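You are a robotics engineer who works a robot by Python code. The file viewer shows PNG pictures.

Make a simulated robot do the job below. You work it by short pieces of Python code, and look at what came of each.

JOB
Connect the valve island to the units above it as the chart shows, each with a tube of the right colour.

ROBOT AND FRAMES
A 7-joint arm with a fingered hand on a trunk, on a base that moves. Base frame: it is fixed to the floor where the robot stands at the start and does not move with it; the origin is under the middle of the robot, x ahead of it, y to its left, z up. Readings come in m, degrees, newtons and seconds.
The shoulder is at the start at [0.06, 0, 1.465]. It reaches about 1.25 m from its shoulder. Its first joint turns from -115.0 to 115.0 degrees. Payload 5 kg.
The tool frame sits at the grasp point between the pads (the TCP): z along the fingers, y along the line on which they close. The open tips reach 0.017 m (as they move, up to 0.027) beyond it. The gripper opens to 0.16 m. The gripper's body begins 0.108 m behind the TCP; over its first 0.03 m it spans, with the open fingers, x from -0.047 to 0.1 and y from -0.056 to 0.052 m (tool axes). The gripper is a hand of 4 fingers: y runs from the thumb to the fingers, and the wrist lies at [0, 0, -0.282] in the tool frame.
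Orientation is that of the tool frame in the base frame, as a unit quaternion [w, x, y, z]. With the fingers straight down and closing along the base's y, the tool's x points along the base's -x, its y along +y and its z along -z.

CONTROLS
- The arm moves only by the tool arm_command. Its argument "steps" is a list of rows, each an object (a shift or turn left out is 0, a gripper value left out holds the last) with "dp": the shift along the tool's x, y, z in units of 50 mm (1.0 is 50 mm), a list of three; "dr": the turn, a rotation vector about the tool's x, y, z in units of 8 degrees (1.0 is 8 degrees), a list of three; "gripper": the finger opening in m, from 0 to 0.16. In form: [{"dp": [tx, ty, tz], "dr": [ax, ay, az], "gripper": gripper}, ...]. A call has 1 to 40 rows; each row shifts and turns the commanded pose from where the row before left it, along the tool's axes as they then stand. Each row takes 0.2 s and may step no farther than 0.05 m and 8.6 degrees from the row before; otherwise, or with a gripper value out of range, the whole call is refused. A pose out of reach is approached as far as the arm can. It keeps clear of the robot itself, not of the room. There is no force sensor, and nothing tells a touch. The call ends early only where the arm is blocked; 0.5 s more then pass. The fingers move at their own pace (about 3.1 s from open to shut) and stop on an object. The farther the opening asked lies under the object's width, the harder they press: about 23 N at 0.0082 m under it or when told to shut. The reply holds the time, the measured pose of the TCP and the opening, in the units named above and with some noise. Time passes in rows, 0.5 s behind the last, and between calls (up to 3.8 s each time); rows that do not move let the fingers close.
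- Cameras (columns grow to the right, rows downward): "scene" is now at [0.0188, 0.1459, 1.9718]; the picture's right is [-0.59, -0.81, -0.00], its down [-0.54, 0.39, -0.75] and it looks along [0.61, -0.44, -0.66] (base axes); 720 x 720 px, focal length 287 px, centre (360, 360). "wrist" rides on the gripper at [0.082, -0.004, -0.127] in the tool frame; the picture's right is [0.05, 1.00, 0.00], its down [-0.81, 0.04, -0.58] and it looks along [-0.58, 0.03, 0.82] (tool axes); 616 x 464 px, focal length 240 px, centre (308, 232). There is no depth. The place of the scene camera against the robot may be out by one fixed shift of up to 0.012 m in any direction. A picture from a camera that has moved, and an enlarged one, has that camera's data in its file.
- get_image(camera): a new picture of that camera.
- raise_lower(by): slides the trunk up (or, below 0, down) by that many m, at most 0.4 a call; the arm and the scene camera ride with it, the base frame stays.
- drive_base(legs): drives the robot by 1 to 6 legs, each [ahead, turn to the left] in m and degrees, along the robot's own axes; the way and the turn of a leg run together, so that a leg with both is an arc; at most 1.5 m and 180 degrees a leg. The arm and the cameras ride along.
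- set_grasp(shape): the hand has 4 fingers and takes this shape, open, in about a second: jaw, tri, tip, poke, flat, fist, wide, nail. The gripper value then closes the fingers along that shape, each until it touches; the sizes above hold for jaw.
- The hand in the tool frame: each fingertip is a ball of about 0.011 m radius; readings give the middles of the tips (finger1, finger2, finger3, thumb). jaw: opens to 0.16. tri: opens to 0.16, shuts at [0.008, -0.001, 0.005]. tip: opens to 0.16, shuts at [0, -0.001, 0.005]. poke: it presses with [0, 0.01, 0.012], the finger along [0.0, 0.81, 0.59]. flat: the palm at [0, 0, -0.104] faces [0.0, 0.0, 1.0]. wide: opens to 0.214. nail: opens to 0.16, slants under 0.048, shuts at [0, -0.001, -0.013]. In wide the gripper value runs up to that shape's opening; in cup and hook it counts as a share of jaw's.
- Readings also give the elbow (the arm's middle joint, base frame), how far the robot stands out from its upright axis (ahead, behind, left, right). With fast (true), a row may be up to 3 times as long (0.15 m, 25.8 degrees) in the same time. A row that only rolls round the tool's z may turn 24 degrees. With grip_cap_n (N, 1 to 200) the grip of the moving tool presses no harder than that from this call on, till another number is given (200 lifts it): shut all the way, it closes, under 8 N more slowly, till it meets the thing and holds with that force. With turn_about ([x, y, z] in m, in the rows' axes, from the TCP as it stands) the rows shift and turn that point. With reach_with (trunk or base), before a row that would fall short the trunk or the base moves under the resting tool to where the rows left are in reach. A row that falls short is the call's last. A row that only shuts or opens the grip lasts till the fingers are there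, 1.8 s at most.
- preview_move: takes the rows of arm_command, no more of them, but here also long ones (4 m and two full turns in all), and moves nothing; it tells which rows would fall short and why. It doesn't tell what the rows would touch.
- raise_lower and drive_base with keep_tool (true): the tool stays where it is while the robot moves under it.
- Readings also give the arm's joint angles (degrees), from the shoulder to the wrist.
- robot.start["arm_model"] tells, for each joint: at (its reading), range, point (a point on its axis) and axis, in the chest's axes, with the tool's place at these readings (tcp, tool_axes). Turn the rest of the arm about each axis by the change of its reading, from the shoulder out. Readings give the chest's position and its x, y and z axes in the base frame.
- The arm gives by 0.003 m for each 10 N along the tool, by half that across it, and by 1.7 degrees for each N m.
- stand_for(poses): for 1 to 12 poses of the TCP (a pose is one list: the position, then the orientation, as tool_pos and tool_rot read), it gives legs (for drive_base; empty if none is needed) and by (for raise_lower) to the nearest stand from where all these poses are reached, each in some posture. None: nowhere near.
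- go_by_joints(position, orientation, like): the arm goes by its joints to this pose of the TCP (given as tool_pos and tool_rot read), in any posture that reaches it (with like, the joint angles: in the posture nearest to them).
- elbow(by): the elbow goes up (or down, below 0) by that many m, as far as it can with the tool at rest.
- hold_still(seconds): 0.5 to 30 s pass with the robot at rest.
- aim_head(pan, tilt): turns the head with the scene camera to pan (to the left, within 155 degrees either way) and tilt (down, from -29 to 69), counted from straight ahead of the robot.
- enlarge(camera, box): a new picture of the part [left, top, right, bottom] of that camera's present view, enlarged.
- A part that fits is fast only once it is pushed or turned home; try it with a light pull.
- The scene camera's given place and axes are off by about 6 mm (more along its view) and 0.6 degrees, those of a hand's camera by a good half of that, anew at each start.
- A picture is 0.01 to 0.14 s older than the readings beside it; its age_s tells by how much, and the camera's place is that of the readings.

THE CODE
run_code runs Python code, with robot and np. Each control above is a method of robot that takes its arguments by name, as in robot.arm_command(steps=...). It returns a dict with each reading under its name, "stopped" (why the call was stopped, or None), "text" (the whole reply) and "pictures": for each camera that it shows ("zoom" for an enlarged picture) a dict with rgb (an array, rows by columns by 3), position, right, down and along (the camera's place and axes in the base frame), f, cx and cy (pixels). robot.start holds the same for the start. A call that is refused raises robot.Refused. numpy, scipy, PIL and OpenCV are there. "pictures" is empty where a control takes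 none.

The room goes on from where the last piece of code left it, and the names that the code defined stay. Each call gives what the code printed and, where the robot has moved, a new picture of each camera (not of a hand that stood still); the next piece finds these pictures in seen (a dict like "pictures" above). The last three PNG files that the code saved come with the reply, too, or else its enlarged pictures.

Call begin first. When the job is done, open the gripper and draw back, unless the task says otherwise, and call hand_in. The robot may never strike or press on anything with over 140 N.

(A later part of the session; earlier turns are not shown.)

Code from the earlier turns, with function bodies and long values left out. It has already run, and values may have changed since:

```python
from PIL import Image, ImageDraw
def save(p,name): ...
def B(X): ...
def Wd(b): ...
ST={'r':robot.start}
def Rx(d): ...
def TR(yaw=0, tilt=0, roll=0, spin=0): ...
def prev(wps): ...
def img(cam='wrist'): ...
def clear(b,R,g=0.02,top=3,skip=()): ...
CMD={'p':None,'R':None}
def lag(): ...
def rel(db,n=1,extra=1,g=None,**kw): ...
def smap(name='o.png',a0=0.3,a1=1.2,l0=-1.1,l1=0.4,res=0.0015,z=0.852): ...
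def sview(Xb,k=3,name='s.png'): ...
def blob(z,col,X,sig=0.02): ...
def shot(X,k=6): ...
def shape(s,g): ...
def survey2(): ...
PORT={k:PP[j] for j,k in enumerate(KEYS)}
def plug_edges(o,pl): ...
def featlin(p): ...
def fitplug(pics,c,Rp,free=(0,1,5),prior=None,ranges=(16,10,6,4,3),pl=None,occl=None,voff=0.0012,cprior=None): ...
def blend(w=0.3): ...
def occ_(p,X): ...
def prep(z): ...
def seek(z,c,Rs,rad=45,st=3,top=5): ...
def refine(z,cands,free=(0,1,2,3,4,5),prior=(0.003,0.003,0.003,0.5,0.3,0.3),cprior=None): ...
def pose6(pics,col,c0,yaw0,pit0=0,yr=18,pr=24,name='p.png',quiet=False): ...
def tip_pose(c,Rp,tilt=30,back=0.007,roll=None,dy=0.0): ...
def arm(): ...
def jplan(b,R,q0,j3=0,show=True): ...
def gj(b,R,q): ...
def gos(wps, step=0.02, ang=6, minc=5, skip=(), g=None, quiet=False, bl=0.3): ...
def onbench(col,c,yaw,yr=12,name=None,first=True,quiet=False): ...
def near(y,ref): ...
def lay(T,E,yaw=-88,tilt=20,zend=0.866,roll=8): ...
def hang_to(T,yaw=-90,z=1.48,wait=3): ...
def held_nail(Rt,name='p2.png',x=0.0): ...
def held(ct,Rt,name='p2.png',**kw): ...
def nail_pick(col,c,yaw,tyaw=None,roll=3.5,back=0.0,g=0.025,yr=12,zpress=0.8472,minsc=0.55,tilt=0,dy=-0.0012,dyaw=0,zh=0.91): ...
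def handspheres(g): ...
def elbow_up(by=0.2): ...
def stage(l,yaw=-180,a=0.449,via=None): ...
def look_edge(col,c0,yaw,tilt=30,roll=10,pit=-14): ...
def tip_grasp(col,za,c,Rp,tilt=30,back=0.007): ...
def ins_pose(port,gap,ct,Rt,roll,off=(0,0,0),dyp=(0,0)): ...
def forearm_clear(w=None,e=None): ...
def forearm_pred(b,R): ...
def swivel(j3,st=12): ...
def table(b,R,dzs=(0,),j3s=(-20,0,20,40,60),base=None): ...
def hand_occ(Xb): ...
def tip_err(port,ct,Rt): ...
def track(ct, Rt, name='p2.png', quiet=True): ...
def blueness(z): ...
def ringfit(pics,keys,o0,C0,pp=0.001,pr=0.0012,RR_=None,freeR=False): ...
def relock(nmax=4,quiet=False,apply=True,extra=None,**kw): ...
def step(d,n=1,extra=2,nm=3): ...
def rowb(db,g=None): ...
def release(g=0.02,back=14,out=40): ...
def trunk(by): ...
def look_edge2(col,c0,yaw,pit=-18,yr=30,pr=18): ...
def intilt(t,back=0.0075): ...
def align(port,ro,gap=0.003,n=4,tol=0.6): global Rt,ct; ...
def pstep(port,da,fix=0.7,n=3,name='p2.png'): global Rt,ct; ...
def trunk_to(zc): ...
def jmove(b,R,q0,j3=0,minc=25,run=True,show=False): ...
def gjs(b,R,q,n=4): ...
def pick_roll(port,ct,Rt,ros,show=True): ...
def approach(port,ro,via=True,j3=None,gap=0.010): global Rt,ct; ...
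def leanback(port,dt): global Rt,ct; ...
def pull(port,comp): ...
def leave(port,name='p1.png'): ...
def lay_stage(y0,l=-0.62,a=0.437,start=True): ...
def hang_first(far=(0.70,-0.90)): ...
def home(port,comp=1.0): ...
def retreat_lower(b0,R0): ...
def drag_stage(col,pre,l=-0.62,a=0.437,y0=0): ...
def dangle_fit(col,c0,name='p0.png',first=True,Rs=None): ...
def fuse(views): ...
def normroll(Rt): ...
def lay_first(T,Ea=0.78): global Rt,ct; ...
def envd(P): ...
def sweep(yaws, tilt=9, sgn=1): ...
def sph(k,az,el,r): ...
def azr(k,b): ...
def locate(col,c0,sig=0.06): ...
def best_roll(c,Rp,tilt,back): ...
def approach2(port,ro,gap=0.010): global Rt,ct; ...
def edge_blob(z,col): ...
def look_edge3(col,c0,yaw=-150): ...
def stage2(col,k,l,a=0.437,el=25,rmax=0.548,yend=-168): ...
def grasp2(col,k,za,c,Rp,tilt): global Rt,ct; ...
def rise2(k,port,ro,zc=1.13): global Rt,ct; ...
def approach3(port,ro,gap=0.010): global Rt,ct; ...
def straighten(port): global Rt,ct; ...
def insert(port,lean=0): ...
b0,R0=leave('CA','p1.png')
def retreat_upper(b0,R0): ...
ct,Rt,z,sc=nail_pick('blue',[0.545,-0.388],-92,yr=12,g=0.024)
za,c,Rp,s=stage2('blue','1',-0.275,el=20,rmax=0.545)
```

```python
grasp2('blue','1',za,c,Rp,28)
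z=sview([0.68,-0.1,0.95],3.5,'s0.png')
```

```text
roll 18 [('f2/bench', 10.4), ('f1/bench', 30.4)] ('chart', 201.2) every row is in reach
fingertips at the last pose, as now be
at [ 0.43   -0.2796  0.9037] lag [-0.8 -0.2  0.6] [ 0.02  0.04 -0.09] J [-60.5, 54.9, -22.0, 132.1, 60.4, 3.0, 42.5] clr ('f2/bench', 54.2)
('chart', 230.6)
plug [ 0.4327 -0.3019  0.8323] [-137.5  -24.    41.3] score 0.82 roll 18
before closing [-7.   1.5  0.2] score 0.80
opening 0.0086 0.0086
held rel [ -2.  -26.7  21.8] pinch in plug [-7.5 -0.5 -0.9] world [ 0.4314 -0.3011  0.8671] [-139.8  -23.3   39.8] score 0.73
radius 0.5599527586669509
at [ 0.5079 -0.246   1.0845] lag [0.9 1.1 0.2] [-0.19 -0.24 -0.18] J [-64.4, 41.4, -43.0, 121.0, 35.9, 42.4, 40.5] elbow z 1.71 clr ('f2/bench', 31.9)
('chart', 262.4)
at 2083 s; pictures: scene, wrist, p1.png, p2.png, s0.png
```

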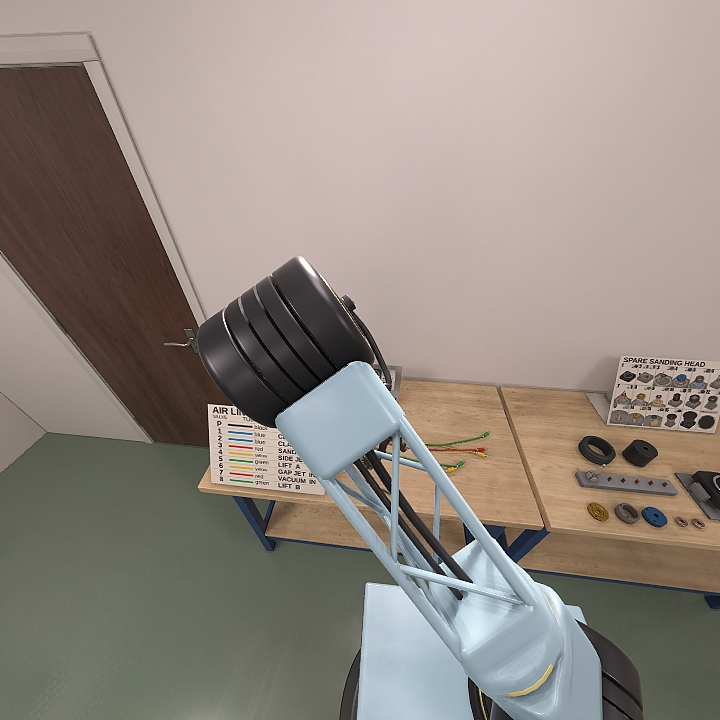

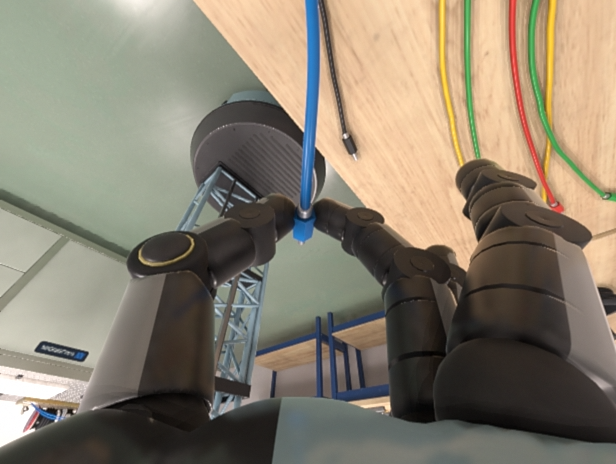

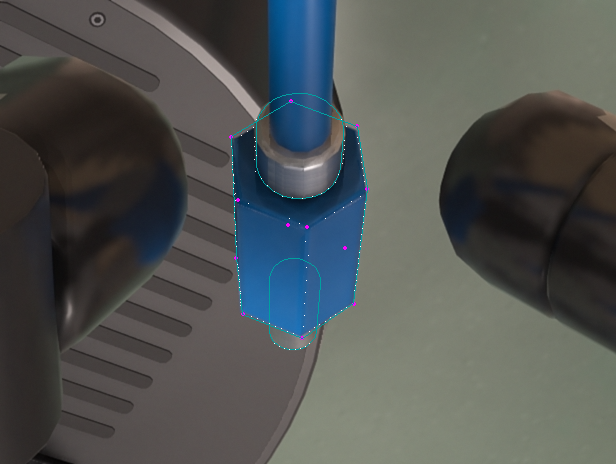

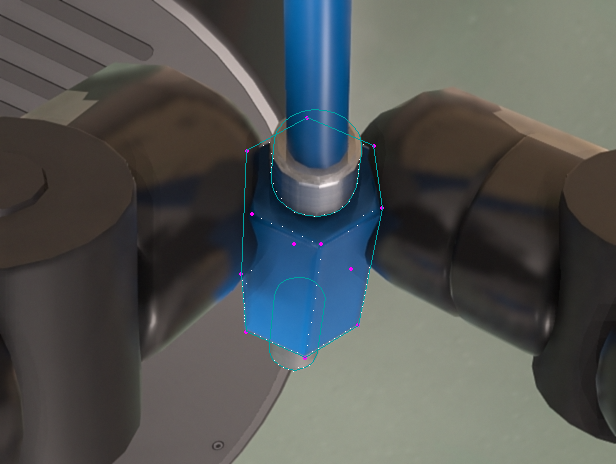

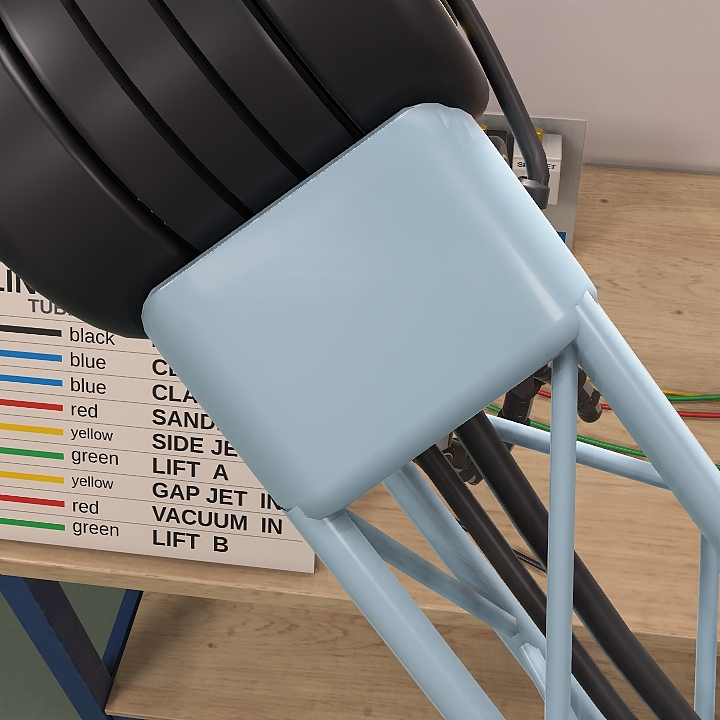

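```python
import inspect
print(pick_roll('CB',ct,Rt,range(40,72,4)))
z=sview([0.65,-0.1,0.95],1.6,'s0.png')
```

```text
40 [('f3/units', 3.9), ('f3/nip', 15.3)] [('f3/units', 15.7)]
44 [('f3/units', 8.3), ('f3/nip', 12.7)] [('f3/units', 18.4)]
48 [('f3/nip', 11.5), ('f3/units', 12.4)] [('f3/units', 21.3)]
52 [('f3/nip', 8.7), ('f3/units', 16.1)] [('f3/units', 24.0)]
56 [('f3/nip', 7.7), ('f3/units', 19.4)] [('wrist/chart', 25.1)]
60 [('f3/nip', 5.0), ('f3/units', 22.2)] [('wrist/chart', 24.4)]
64 [('f3/nip', 4.4), ('f3/units', 24.6)] [('wrist/chart', 25.4)]
68 [('f3/nip', 5.8), ('f3/units', 26.6)] [('wrist/chart', 26.7)]
(48, 11.5)
at 2083 s; pictures: s0.png
```

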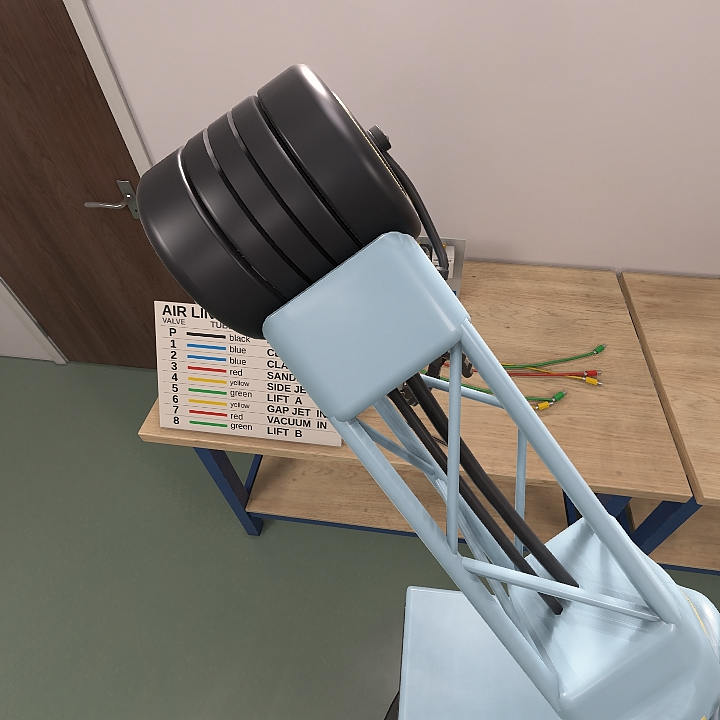

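```python
RO=48;l=PORT['1'][1]
gos([(np.array([0.60,l-0.27,1.21]),TR(-115,28,0)),(np.array([0.66,l-0.225,1.24]),TR(-90,31,0))],step=0.015,ang=5,minc=15)
ct,Rt,z,sc=held(ct,Rt,'p2.png',pr=6,yr=4,rr=(-10,0,10),rad=30);Rt=normroll(Rt)
z=sview([0.75,-0.1,1.0],2.2,'s0.png')
```

```text
at [ 0.66   -0.1572  1.24  ] lag [ 0.6 -0.4 -0.9] [-0.06  0.1   0.24] J [-65.6, 48.9, -45.5, 84.5, 5.7, 73.1, 25.6] elbow z 1.66 clr ('cam/chart', 108.1)
held rel [ -2.  -24.7  21.5] pinch in plug [-7.  -0.5 -1.1] world [ 0.659  -0.1664  1.2369] [-91.7   6.3  22.5] score 0.78
at 2087 s; pictures: scene, wrist, p2.png, s0.png
```

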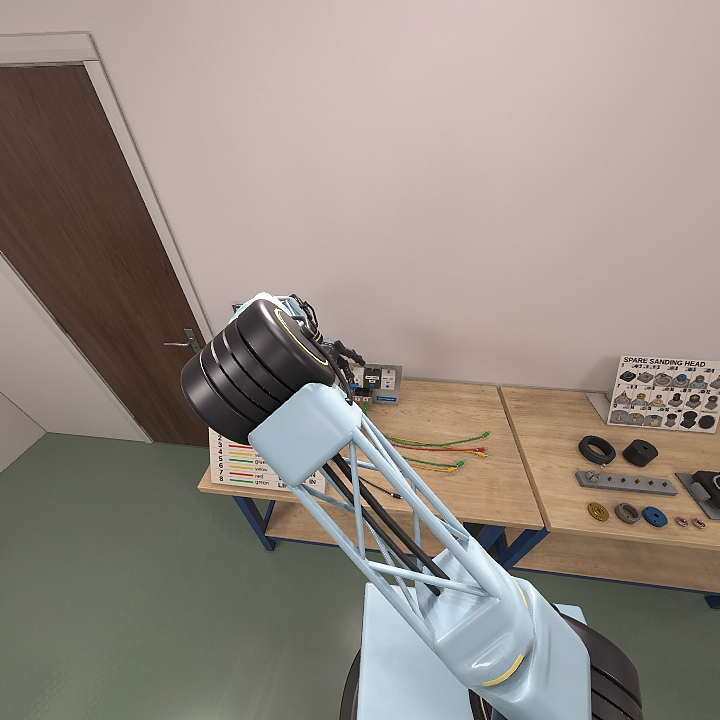

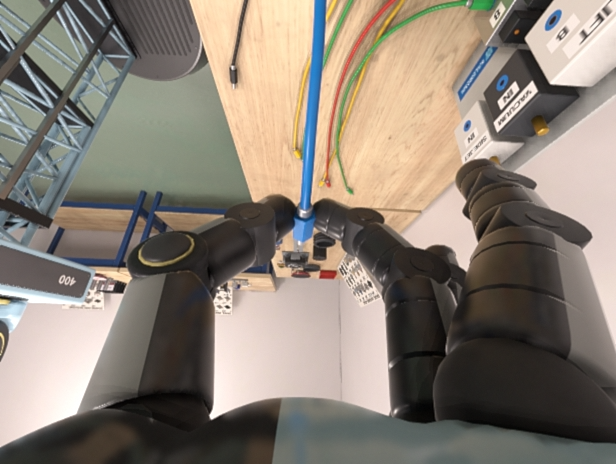

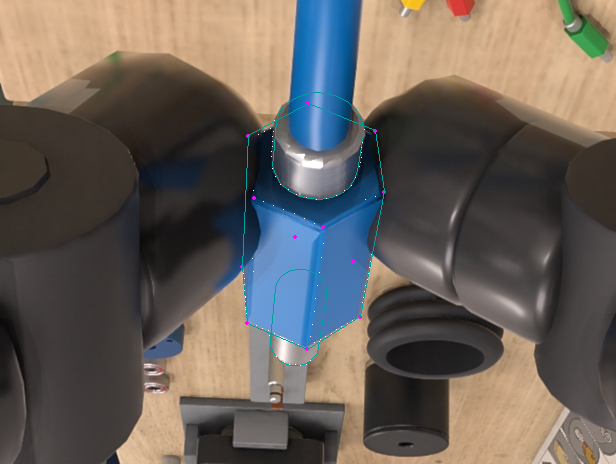

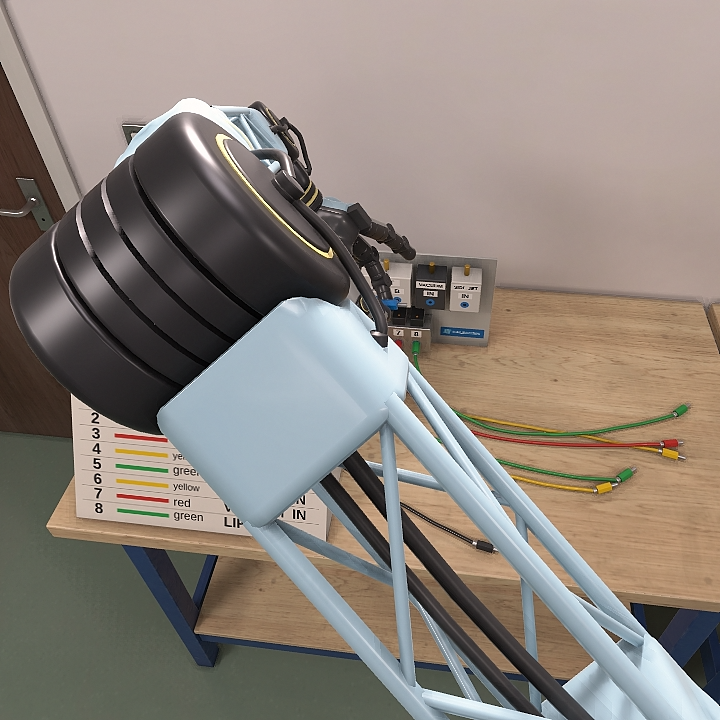

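```python
port='CB';ro=RO
gos([(np.array([0.72,l-0.18,1.27]),TR(-65,34,0)),(np.array([0.785,l-0.08,1.26]),TR(-10,30,0))],step=0.015,ang=5,minc=15)
ct,Rt,z,sc=held(ct,Rt,'p2.png',pr=6,yr=4,rr=(-10,0,10),rad=30);Rt=normroll(Rt)
z=sview([0.8,l-0.05,1.05],2.5,'s0.png')
trunk_to(1.13);swivel(0)
b,R=ins_pose(port,0.01,ct,Rt,ro)
gos([(np.array([0.80,min(l-0.03,b[1]-0.05)*0.5+0.5*(b[1]-0.05),1.22]),R)],step=0.012,ang=4,minc=15);print(forearm_clear())
z=sview([0.8,l-0.05,1.05],2.5,'s1.png')
```

```text
at [ 0.785  -0.0122  1.26  ] lag [ 0.9 -0.9  1.4] [-0.04 -0.07  0.23] J [-55.7, 42.1, -25.0, 82.8, -10.0, 38.4, -33.0] elbow z 1.70 clr ('th/chart', 131.5)
held rel [ -1.8 -23.9  22. ] pinch in plug [-7.  -0.5 -1. ] world [ 0.794  -0.0151  1.2574] [-11.6   6.1  22.9] score 0.74
trunk None chest z 1.129 lag [ 0.6 -0.5  1.9]
J [-54.3, 33.8, -25.4, 66.3, -8.3, 61.2, -41.0] elbow [ 0.2589 -0.2431  1.5237]
J [-40.6, 32.3, -1.5, 66.1, -24.5, 63.8, -32.2] elbow [ 0.2951 -0.2871  1.5316]
(array([ 0.9, -0.1,  0.6]), array([-0.04,  0.06,  0.17])) ('chart', 334.6)
at [0.8    0.0355 1.22  ] lag [-1.2  0.6  1.2] [-0.28  0.01  0.06] J [-1.4, 31.6, 37.5, 88.4, 17.8, 19.9, -67.9] elbow z 1.54 clr ('cam/chart', 130.0)
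('chart', 245.2)
at 2101 s; pictures: scene, wrist, p2.png, s0.png, s1.png
```

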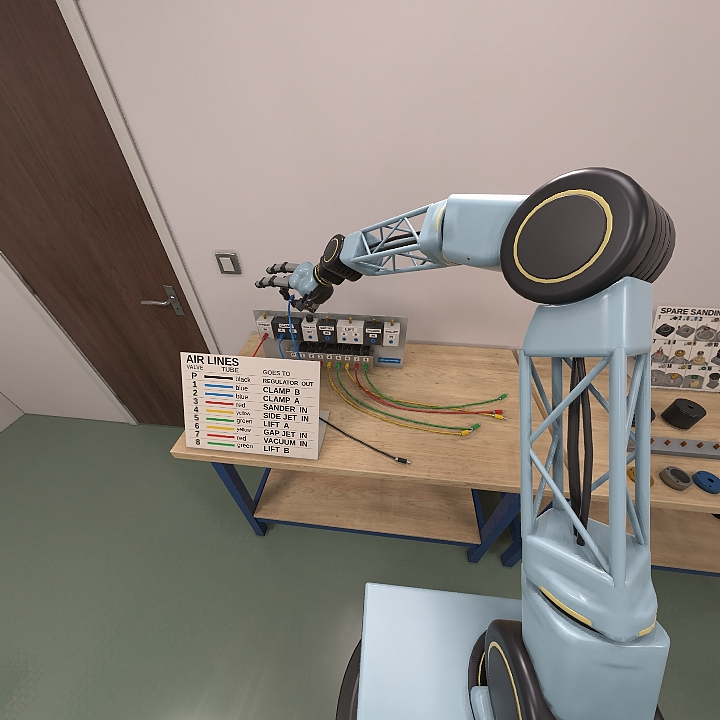

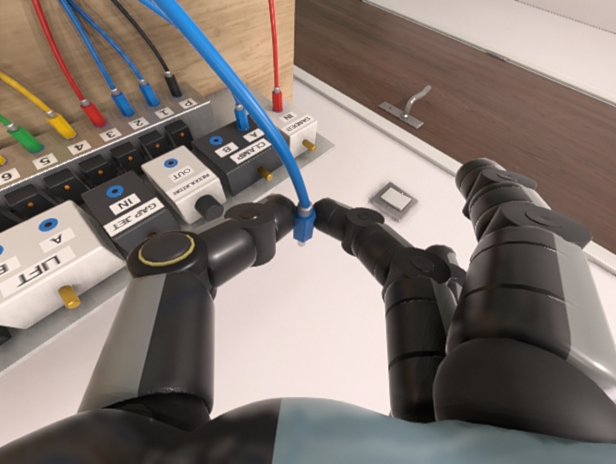

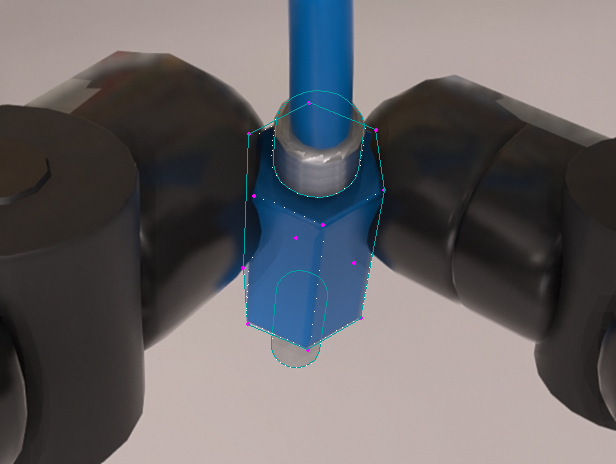

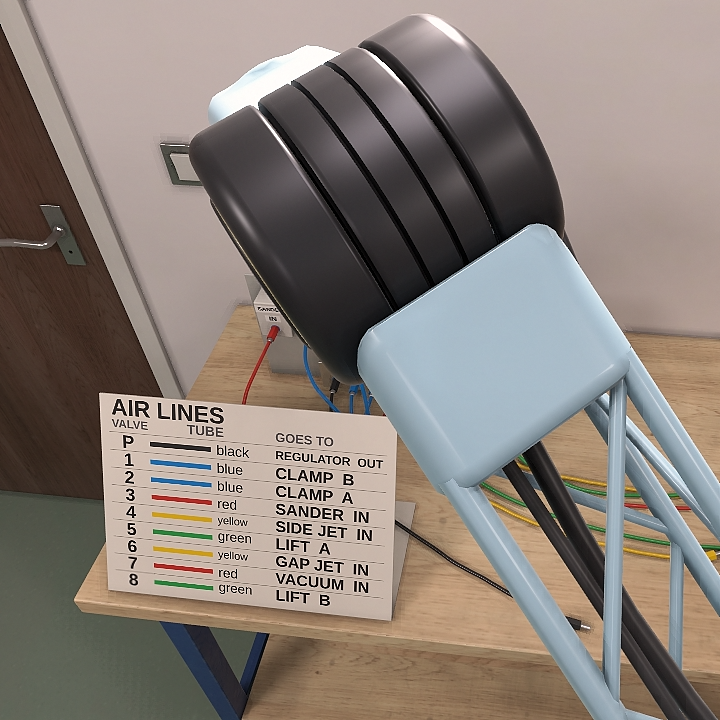

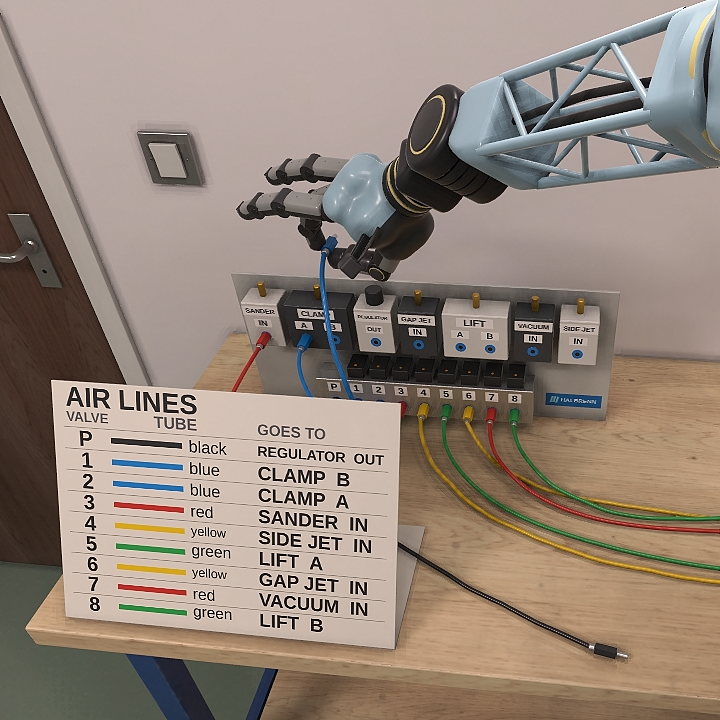

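```python
approach3('CB',RO);ok=align('CB',RO,n=5);print(ok)
z=sview([0.8,0.05,1.0],3,'s0.png')
```

```text
(('chart', 127.0), array([ -5.,  45.,  37.,  85.,  16.,  13., -72.]))
at [0.835  0.0748 1.09  ] lag [ 1.6 -0.6  0.7] [-0.13 -0.04 -0.21] J [-4.7, 45.0, 37.3, 84.7, 14.5, 12.7, -70.7] elbow z 1.46 clr ('th/units', 44.1)
rings {'CB': 24, 'CA': 6, 'GAP': 24, 'SAN': 20, '1': 26, 'P': 28, '2': 26} hand off by [ 0.3  0.1 -0.7] [-0.02 -0.   -0.14] dR 0.05
held rel [ -1.4 -22.5  22.7] pinch in plug [-8.4 -0.2  0.1] world [0.8457 0.0779 1.0855] [-0.  -0.  70.6] score 0.77
('chart', 126.6) (('chart', 72.9), array([ -5.,  52.,  38.,  84.,  13.,   8., -73.]))
at [0.8467 0.0845 1.0177] lag [ 0.5 -0.3 -0. ] [-0.17  0.02  0.  ] J [-5.0, 51.7, 38.2, 83.5, 12.4, 8.4, -72.7] clr ('f3/units', 18.9)
align CB dev [ 1.1 -0.1 -0.1] tip [-9.1  -0.25 -0.16] [-0.1 -0.2] rel [ -1.7 -22.5  22.1] sc 0.80 ('chart', 73.9)
align CB dev [-0.8 -0.2  0.2] tip [-3.98 -0.27  0.25] [-0.  -0.2] rel [ -1.7 -22.6  21.9] sc 0.80 ('chart', 77.0)
True
at 2108 s; pictures: scene, wrist, p2.png, s0.png
```

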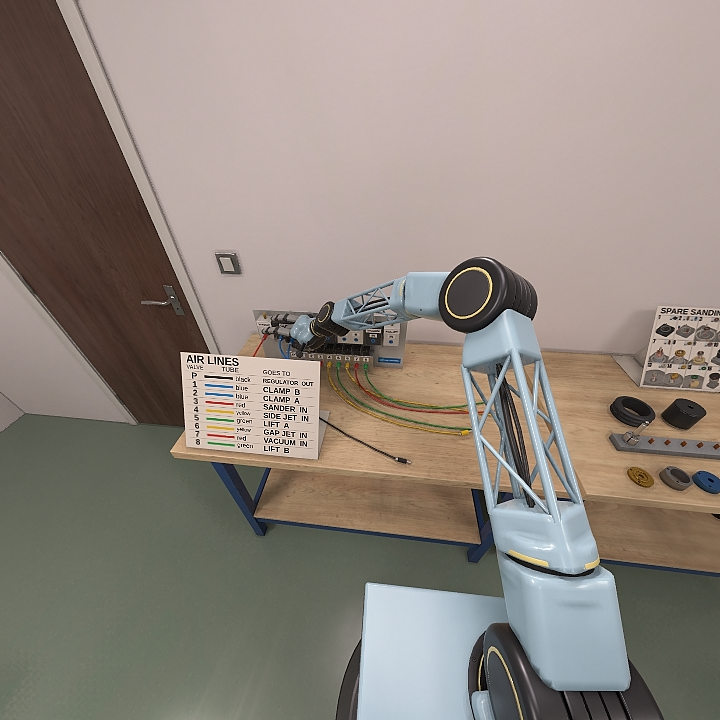

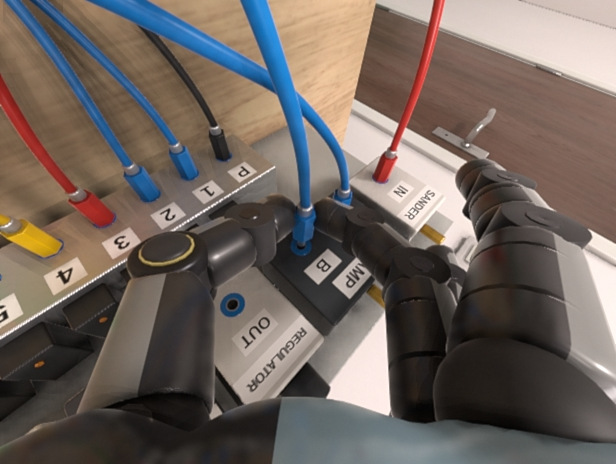

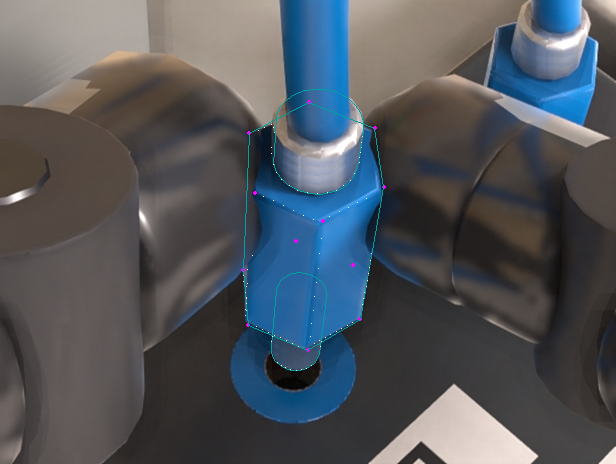

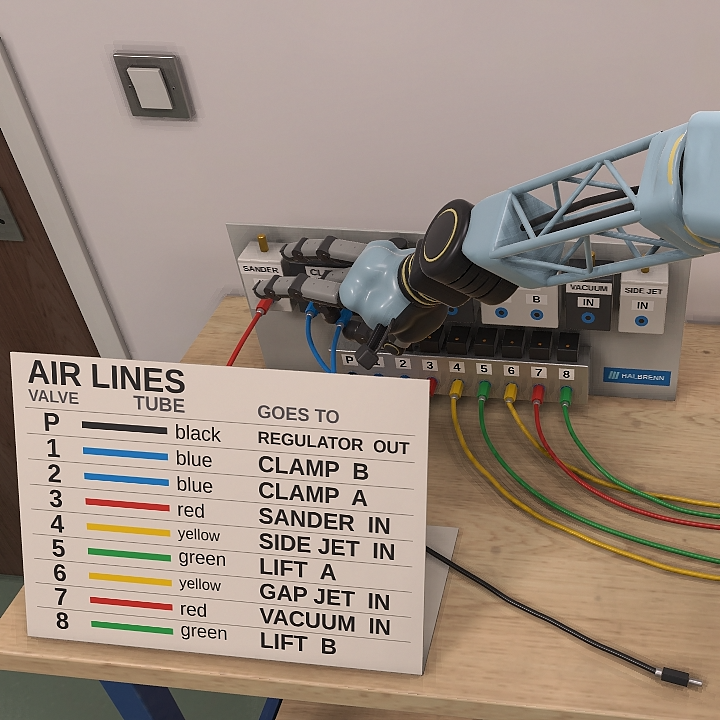

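```python
insert('CB')
```

```text
push 8.2 dev [ 0.1  0.3 -0.2] tip [ 4.11  0.6  -0.53] [ 0.8 -1.1] rel [ -1.7 -23.8  22.5] pinch [-7.8 -0.4 -0.3] sc 0.80 op 0.0086
push 5.5 dev [-1.9  0.2 -0.2] tip [ 7.67  0.62 -0.39] [ 0.8 -0.8] rel [ -1.4 -23.5  23. ] pinch [-7.8 -0.4 -0.2] sc 0.75 op 0.0086
push 3.0 dev [-0.9  0.4  0.3] tip [ 9.64  0.72 -0.33] [ 0.6 -1.1] rel [ -1.8 -23.6  23.2] pinch [-7.7 -0.3 -0.2] sc 0.75 op 0.0086
push 3.0 dev [-1.3  0.3 -0.2] tip [11.23  0.5  -0.42] [-0.6 -0.9] rel [ -2.5 -22.3  22.8] pinch [-7.6 -0.3  0. ] sc 0.73 op 0.0086
push 3.0 dev [ 0.1  0.  -0.4] tip [14.07  0.47 -0.64] [-0.5 -0.8] rel [ -2.4 -22.4  22.6] pinch [-7.3 -0.4 -0.2] sc 0.66 op 0.0086
push 2.0 dev [-0.5  0.1 -0.2] tip [15.33  0.36 -0.69] [-0.6 -0.8] rel [ -2.4 -22.3  22.4] pinch [-7.1 -0.4 -0.3] sc 0.69 op 0.0086
push 2.0 dev [-1.3  0.6 -0.4] tip [15.74  0.35 -0.69] [-1.3 -0.2] rel [ -2.4 -21.2  22.6] pinch [-6.8 -0.4 -0.4] sc 0.68 op 0.0087
home True click True compression 5.8 [-0.0301, 0.0952, 0.0039] [('th/units', 5.0), ('f2/units', 6.0)]
push -5.8 dev [ 4.9 -0.7  0.1] tip [14.96 -1.45  1.11] [-2.4  1.7] rel [ -1.8 -19.5  24.9] pinch [-6.9 -0.9 -1. ] sc 0.68 op 0.0086
push -3.0 dev [ 2.6 -0.3  0.4] tip [14.58 -1.48  1.34] [-1.7  1.5] rel [ -1.5 -20.4  23.9] pinch [-6.9 -0.7 -1.1] sc 0.70 op 0.0085
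pull: hand moved 1.2 of 8.8
LATCHED CB
at 2118 s; pictures: scene, wrist, p1.png, p2.png
```

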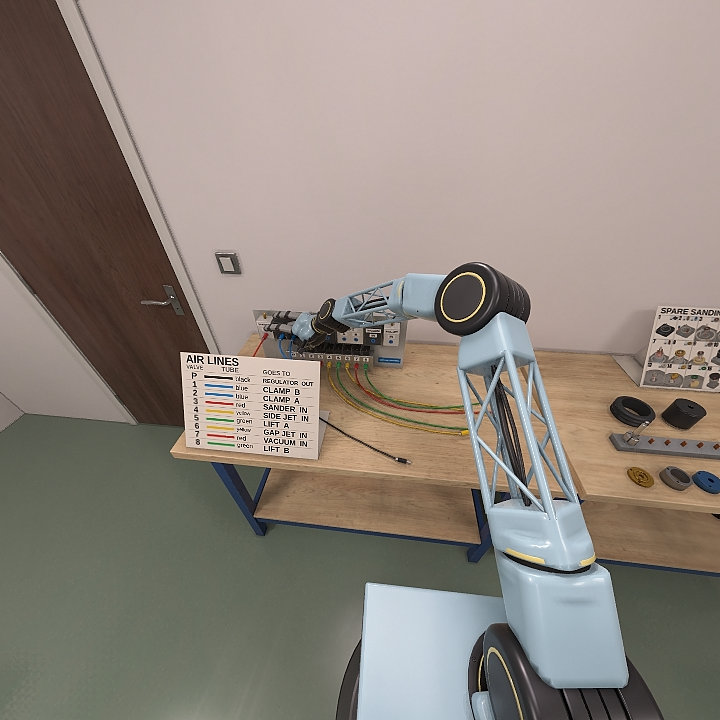

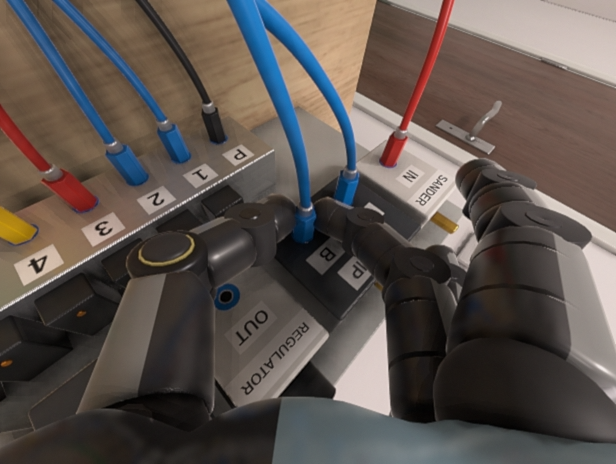

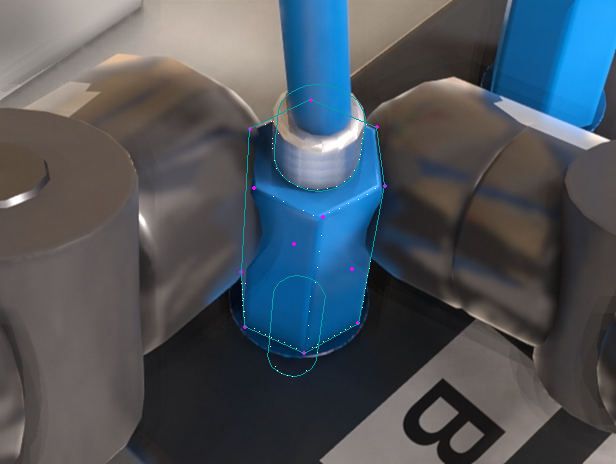

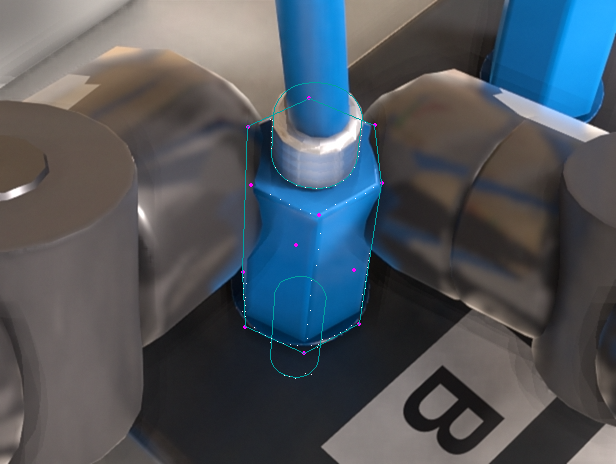

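```python
b0,R0=leave('CB')
```

```text
[[0.0298, 0.1238, -0.0146], [-0.0001, 0.0201, 0.0072], [-0.0298, 0.1227, -0.0134], [-0.0004, -0.0222, 0.0034]] (array([-0. ,  1.3, -1.6]), array([0.01, 0.14, 0.1 ]))
rings {'CB': 17, 'CA': 21, 'REG': 14, 'SAN': 11, '1': 26, '2': 27, 'P': 30} hand off by [-1.9  0.4 -0.9] [-0.02  0.07  0.11] dR 0.03
at 2120 s; pictures: scene, wrist, p1.png
```

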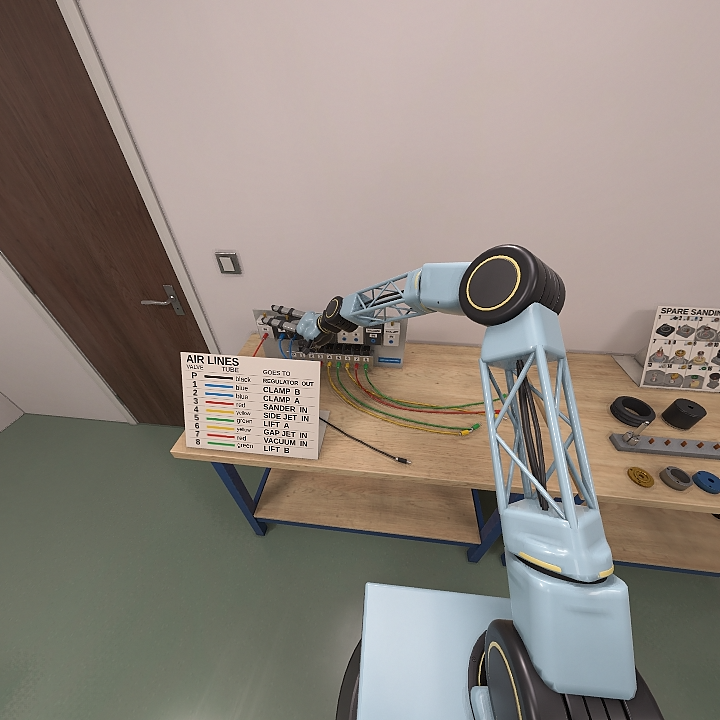

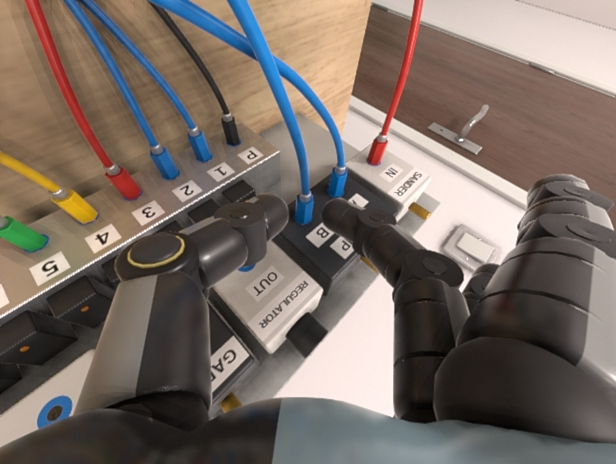

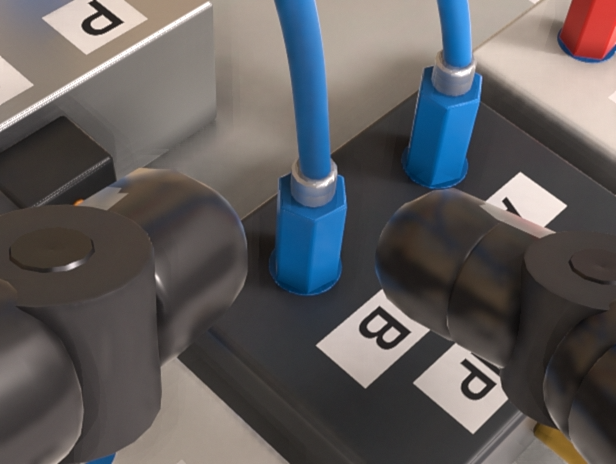

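```python
retreat_upper(b0,R0)
save(img('wrist'),'p0.png')
print(ST['r']['joint angles'],B(CMD['p']))
smap('o.png',0.42,1.1,-1.1,0.1,0.0013)
```

```text
trunk None chest z 1.360 lag [1.8 0.7 0.4]
J [-3.1, 39.0, 21.7, 93.7, -17.3, 50.5, -57.5] elbow [ 0.4111 -0.4441  1.7229]
[-3.1, 39.0, 21.7, 93.7, -17.3, 50.5, -57.5] [ 0.7399 -0.2502  1.1808]
at 2129 s; pictures: scene, wrist, p0.png, o.png
```

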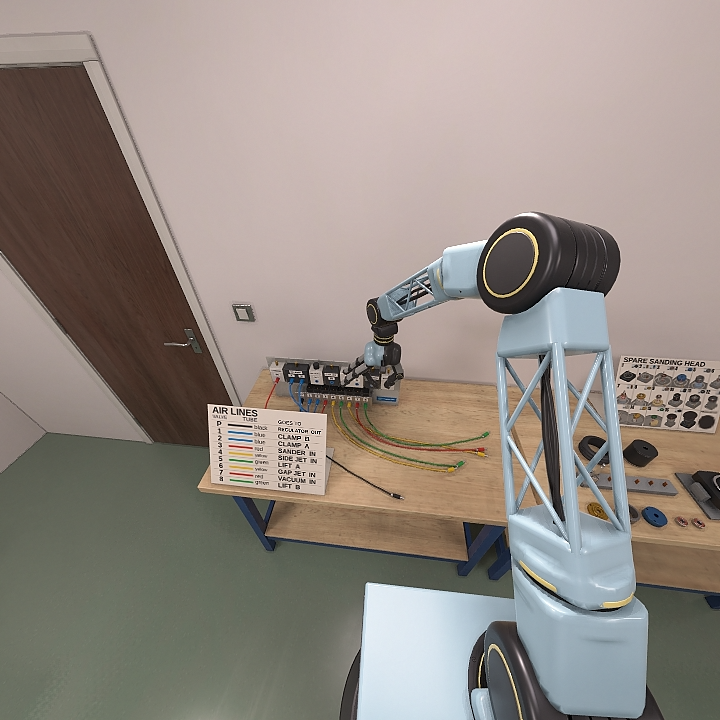

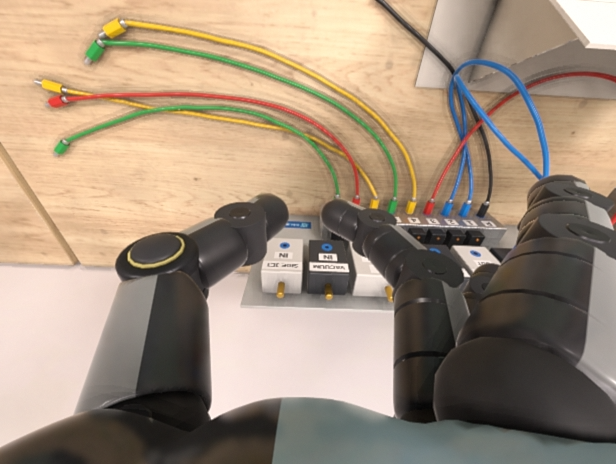

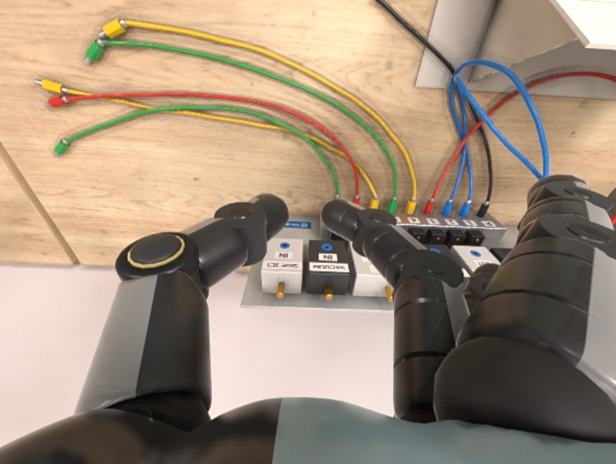

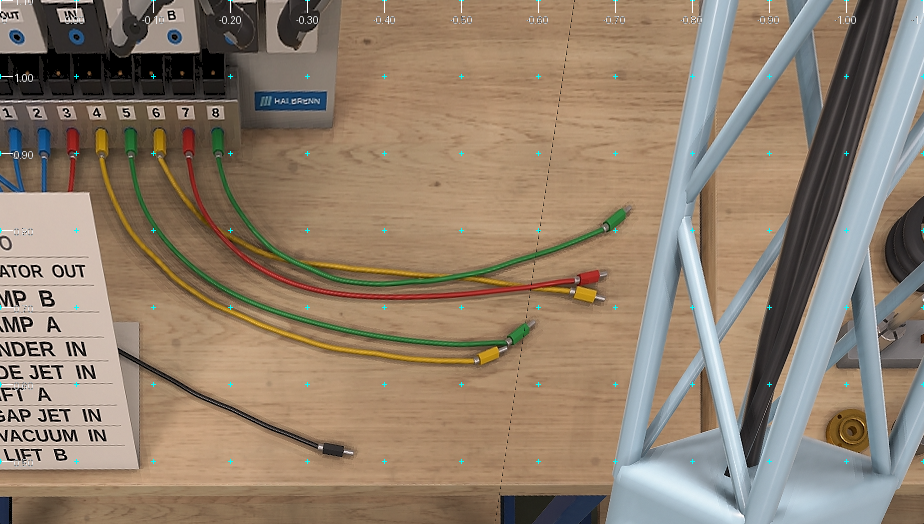

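```python
print(prev([(Wd([0.60,-0.34,1.10]),TR(-50,0,3.5)),(Wd([0.515,-0.335,0.97]),TR(-102,0,3.5))]))
```

```text
every row is in reach
fingertips at the last pose, as now bent (base frame): [[0.523, -0.495, 0.993], [0.42, -0.474, 0.965], [0.495, -0.547, 0.991], [0.381, -0.454, 0.966]]
at 2129 s; pictures: scene, wrist
```

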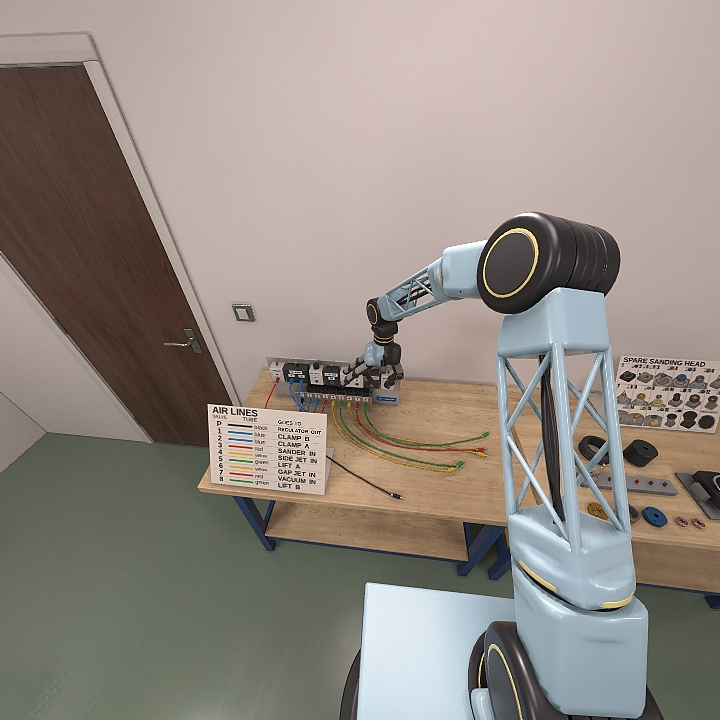

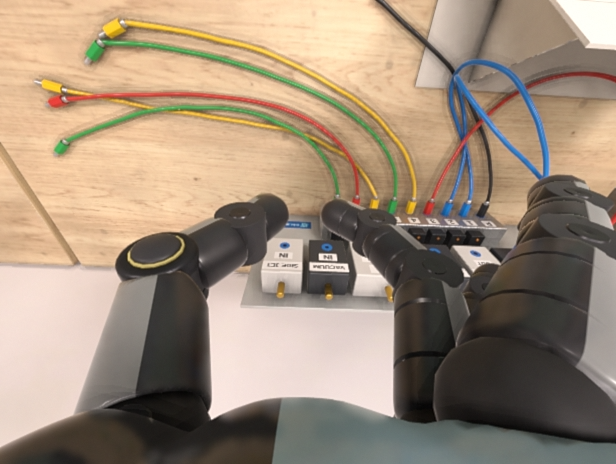

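```python
gos([(np.array([0.60,-0.34,1.10]),TR(-50,0,3.5)),(np.array([0.515,-0.335,0.97]),TR(-102,0,3.5))])
ct,Rt,z,sc=nail_pick('black',[0.515,-0.335],-102,yr=12,g=0.024)
```

```text
at [ 0.515 -0.335  0.97 ] lag [-0.4 -0.1  1.4] [-0.05  0.07  0.12] J [-22.8, 41.6, -4.3, 132.1, 14.3, 3.8, 18.4] elbow z 1.70 clr ('f1/chart', 95.9)
plug [ 0.5183 -0.3291  0.855 ] -100.7 score 0.69
plug [ 0.5176 -0.3315  0.855 ] -100.4 score 0.75
down lag [-1.1  1.4  1.7] opening 0.0094 0.0038
held rel [-0.2  1.2 -3. ] pinch in plug [ 1.1  2.2 -7.4] world [ 0.5164 -0.33    0.8812] [-100.7    1.2    0.5] score 0.60
at 2146 s; pictures: scene, wrist, p0.png, p1.png, p2.png
```

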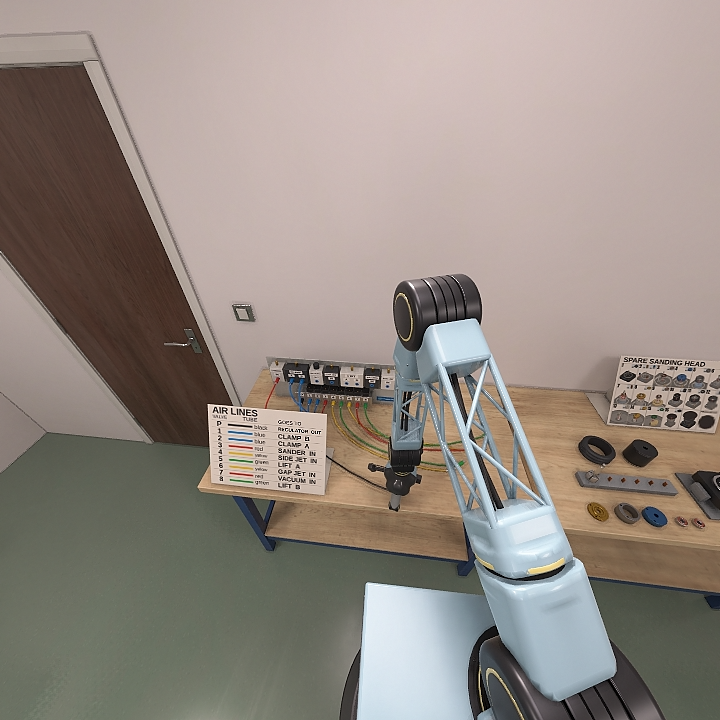

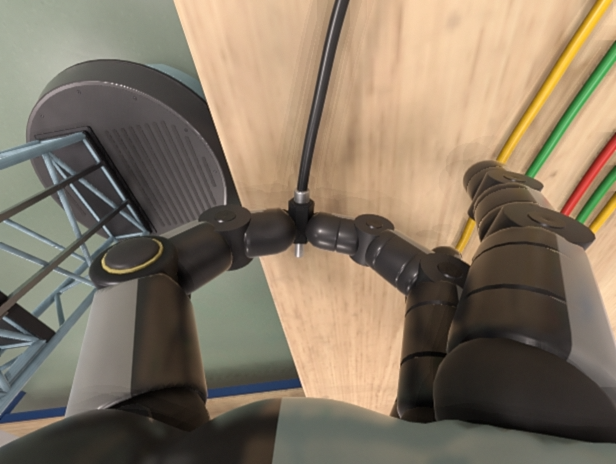

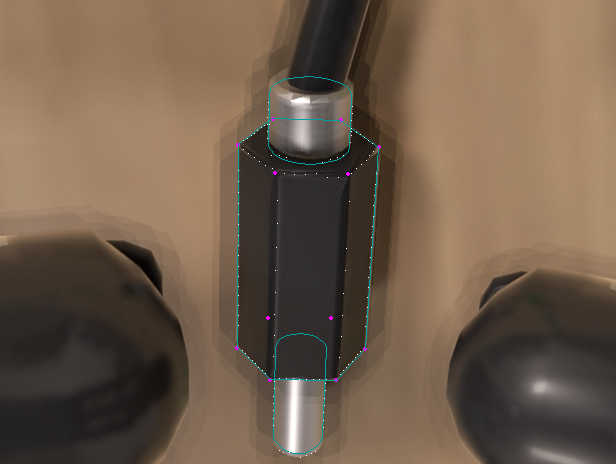

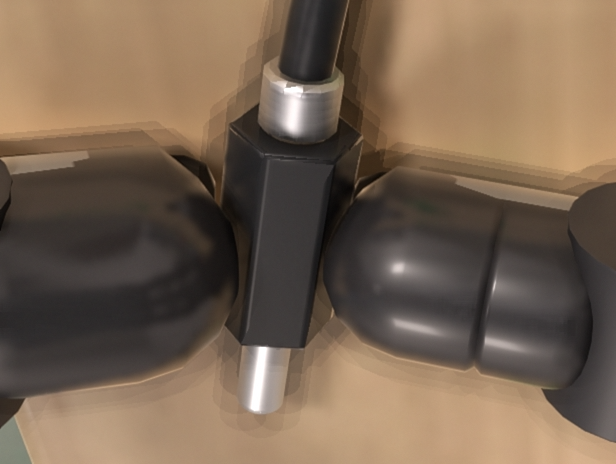

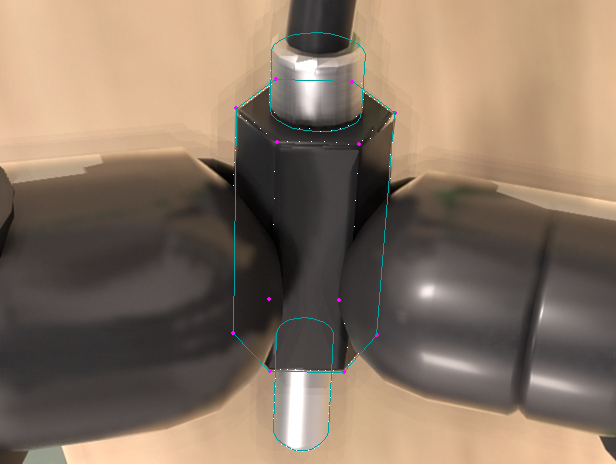

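```python
print(PORT['P'],azr('P',B(CMD['p'])))
sweep([-112,-124,-135])
```

```text
[0.8937 0.104  0.8934] (np.float64(51.84595103509866), np.float64(0.5549327121337656))
at 2150 s; pictures: scene, wrist, p1.png
```

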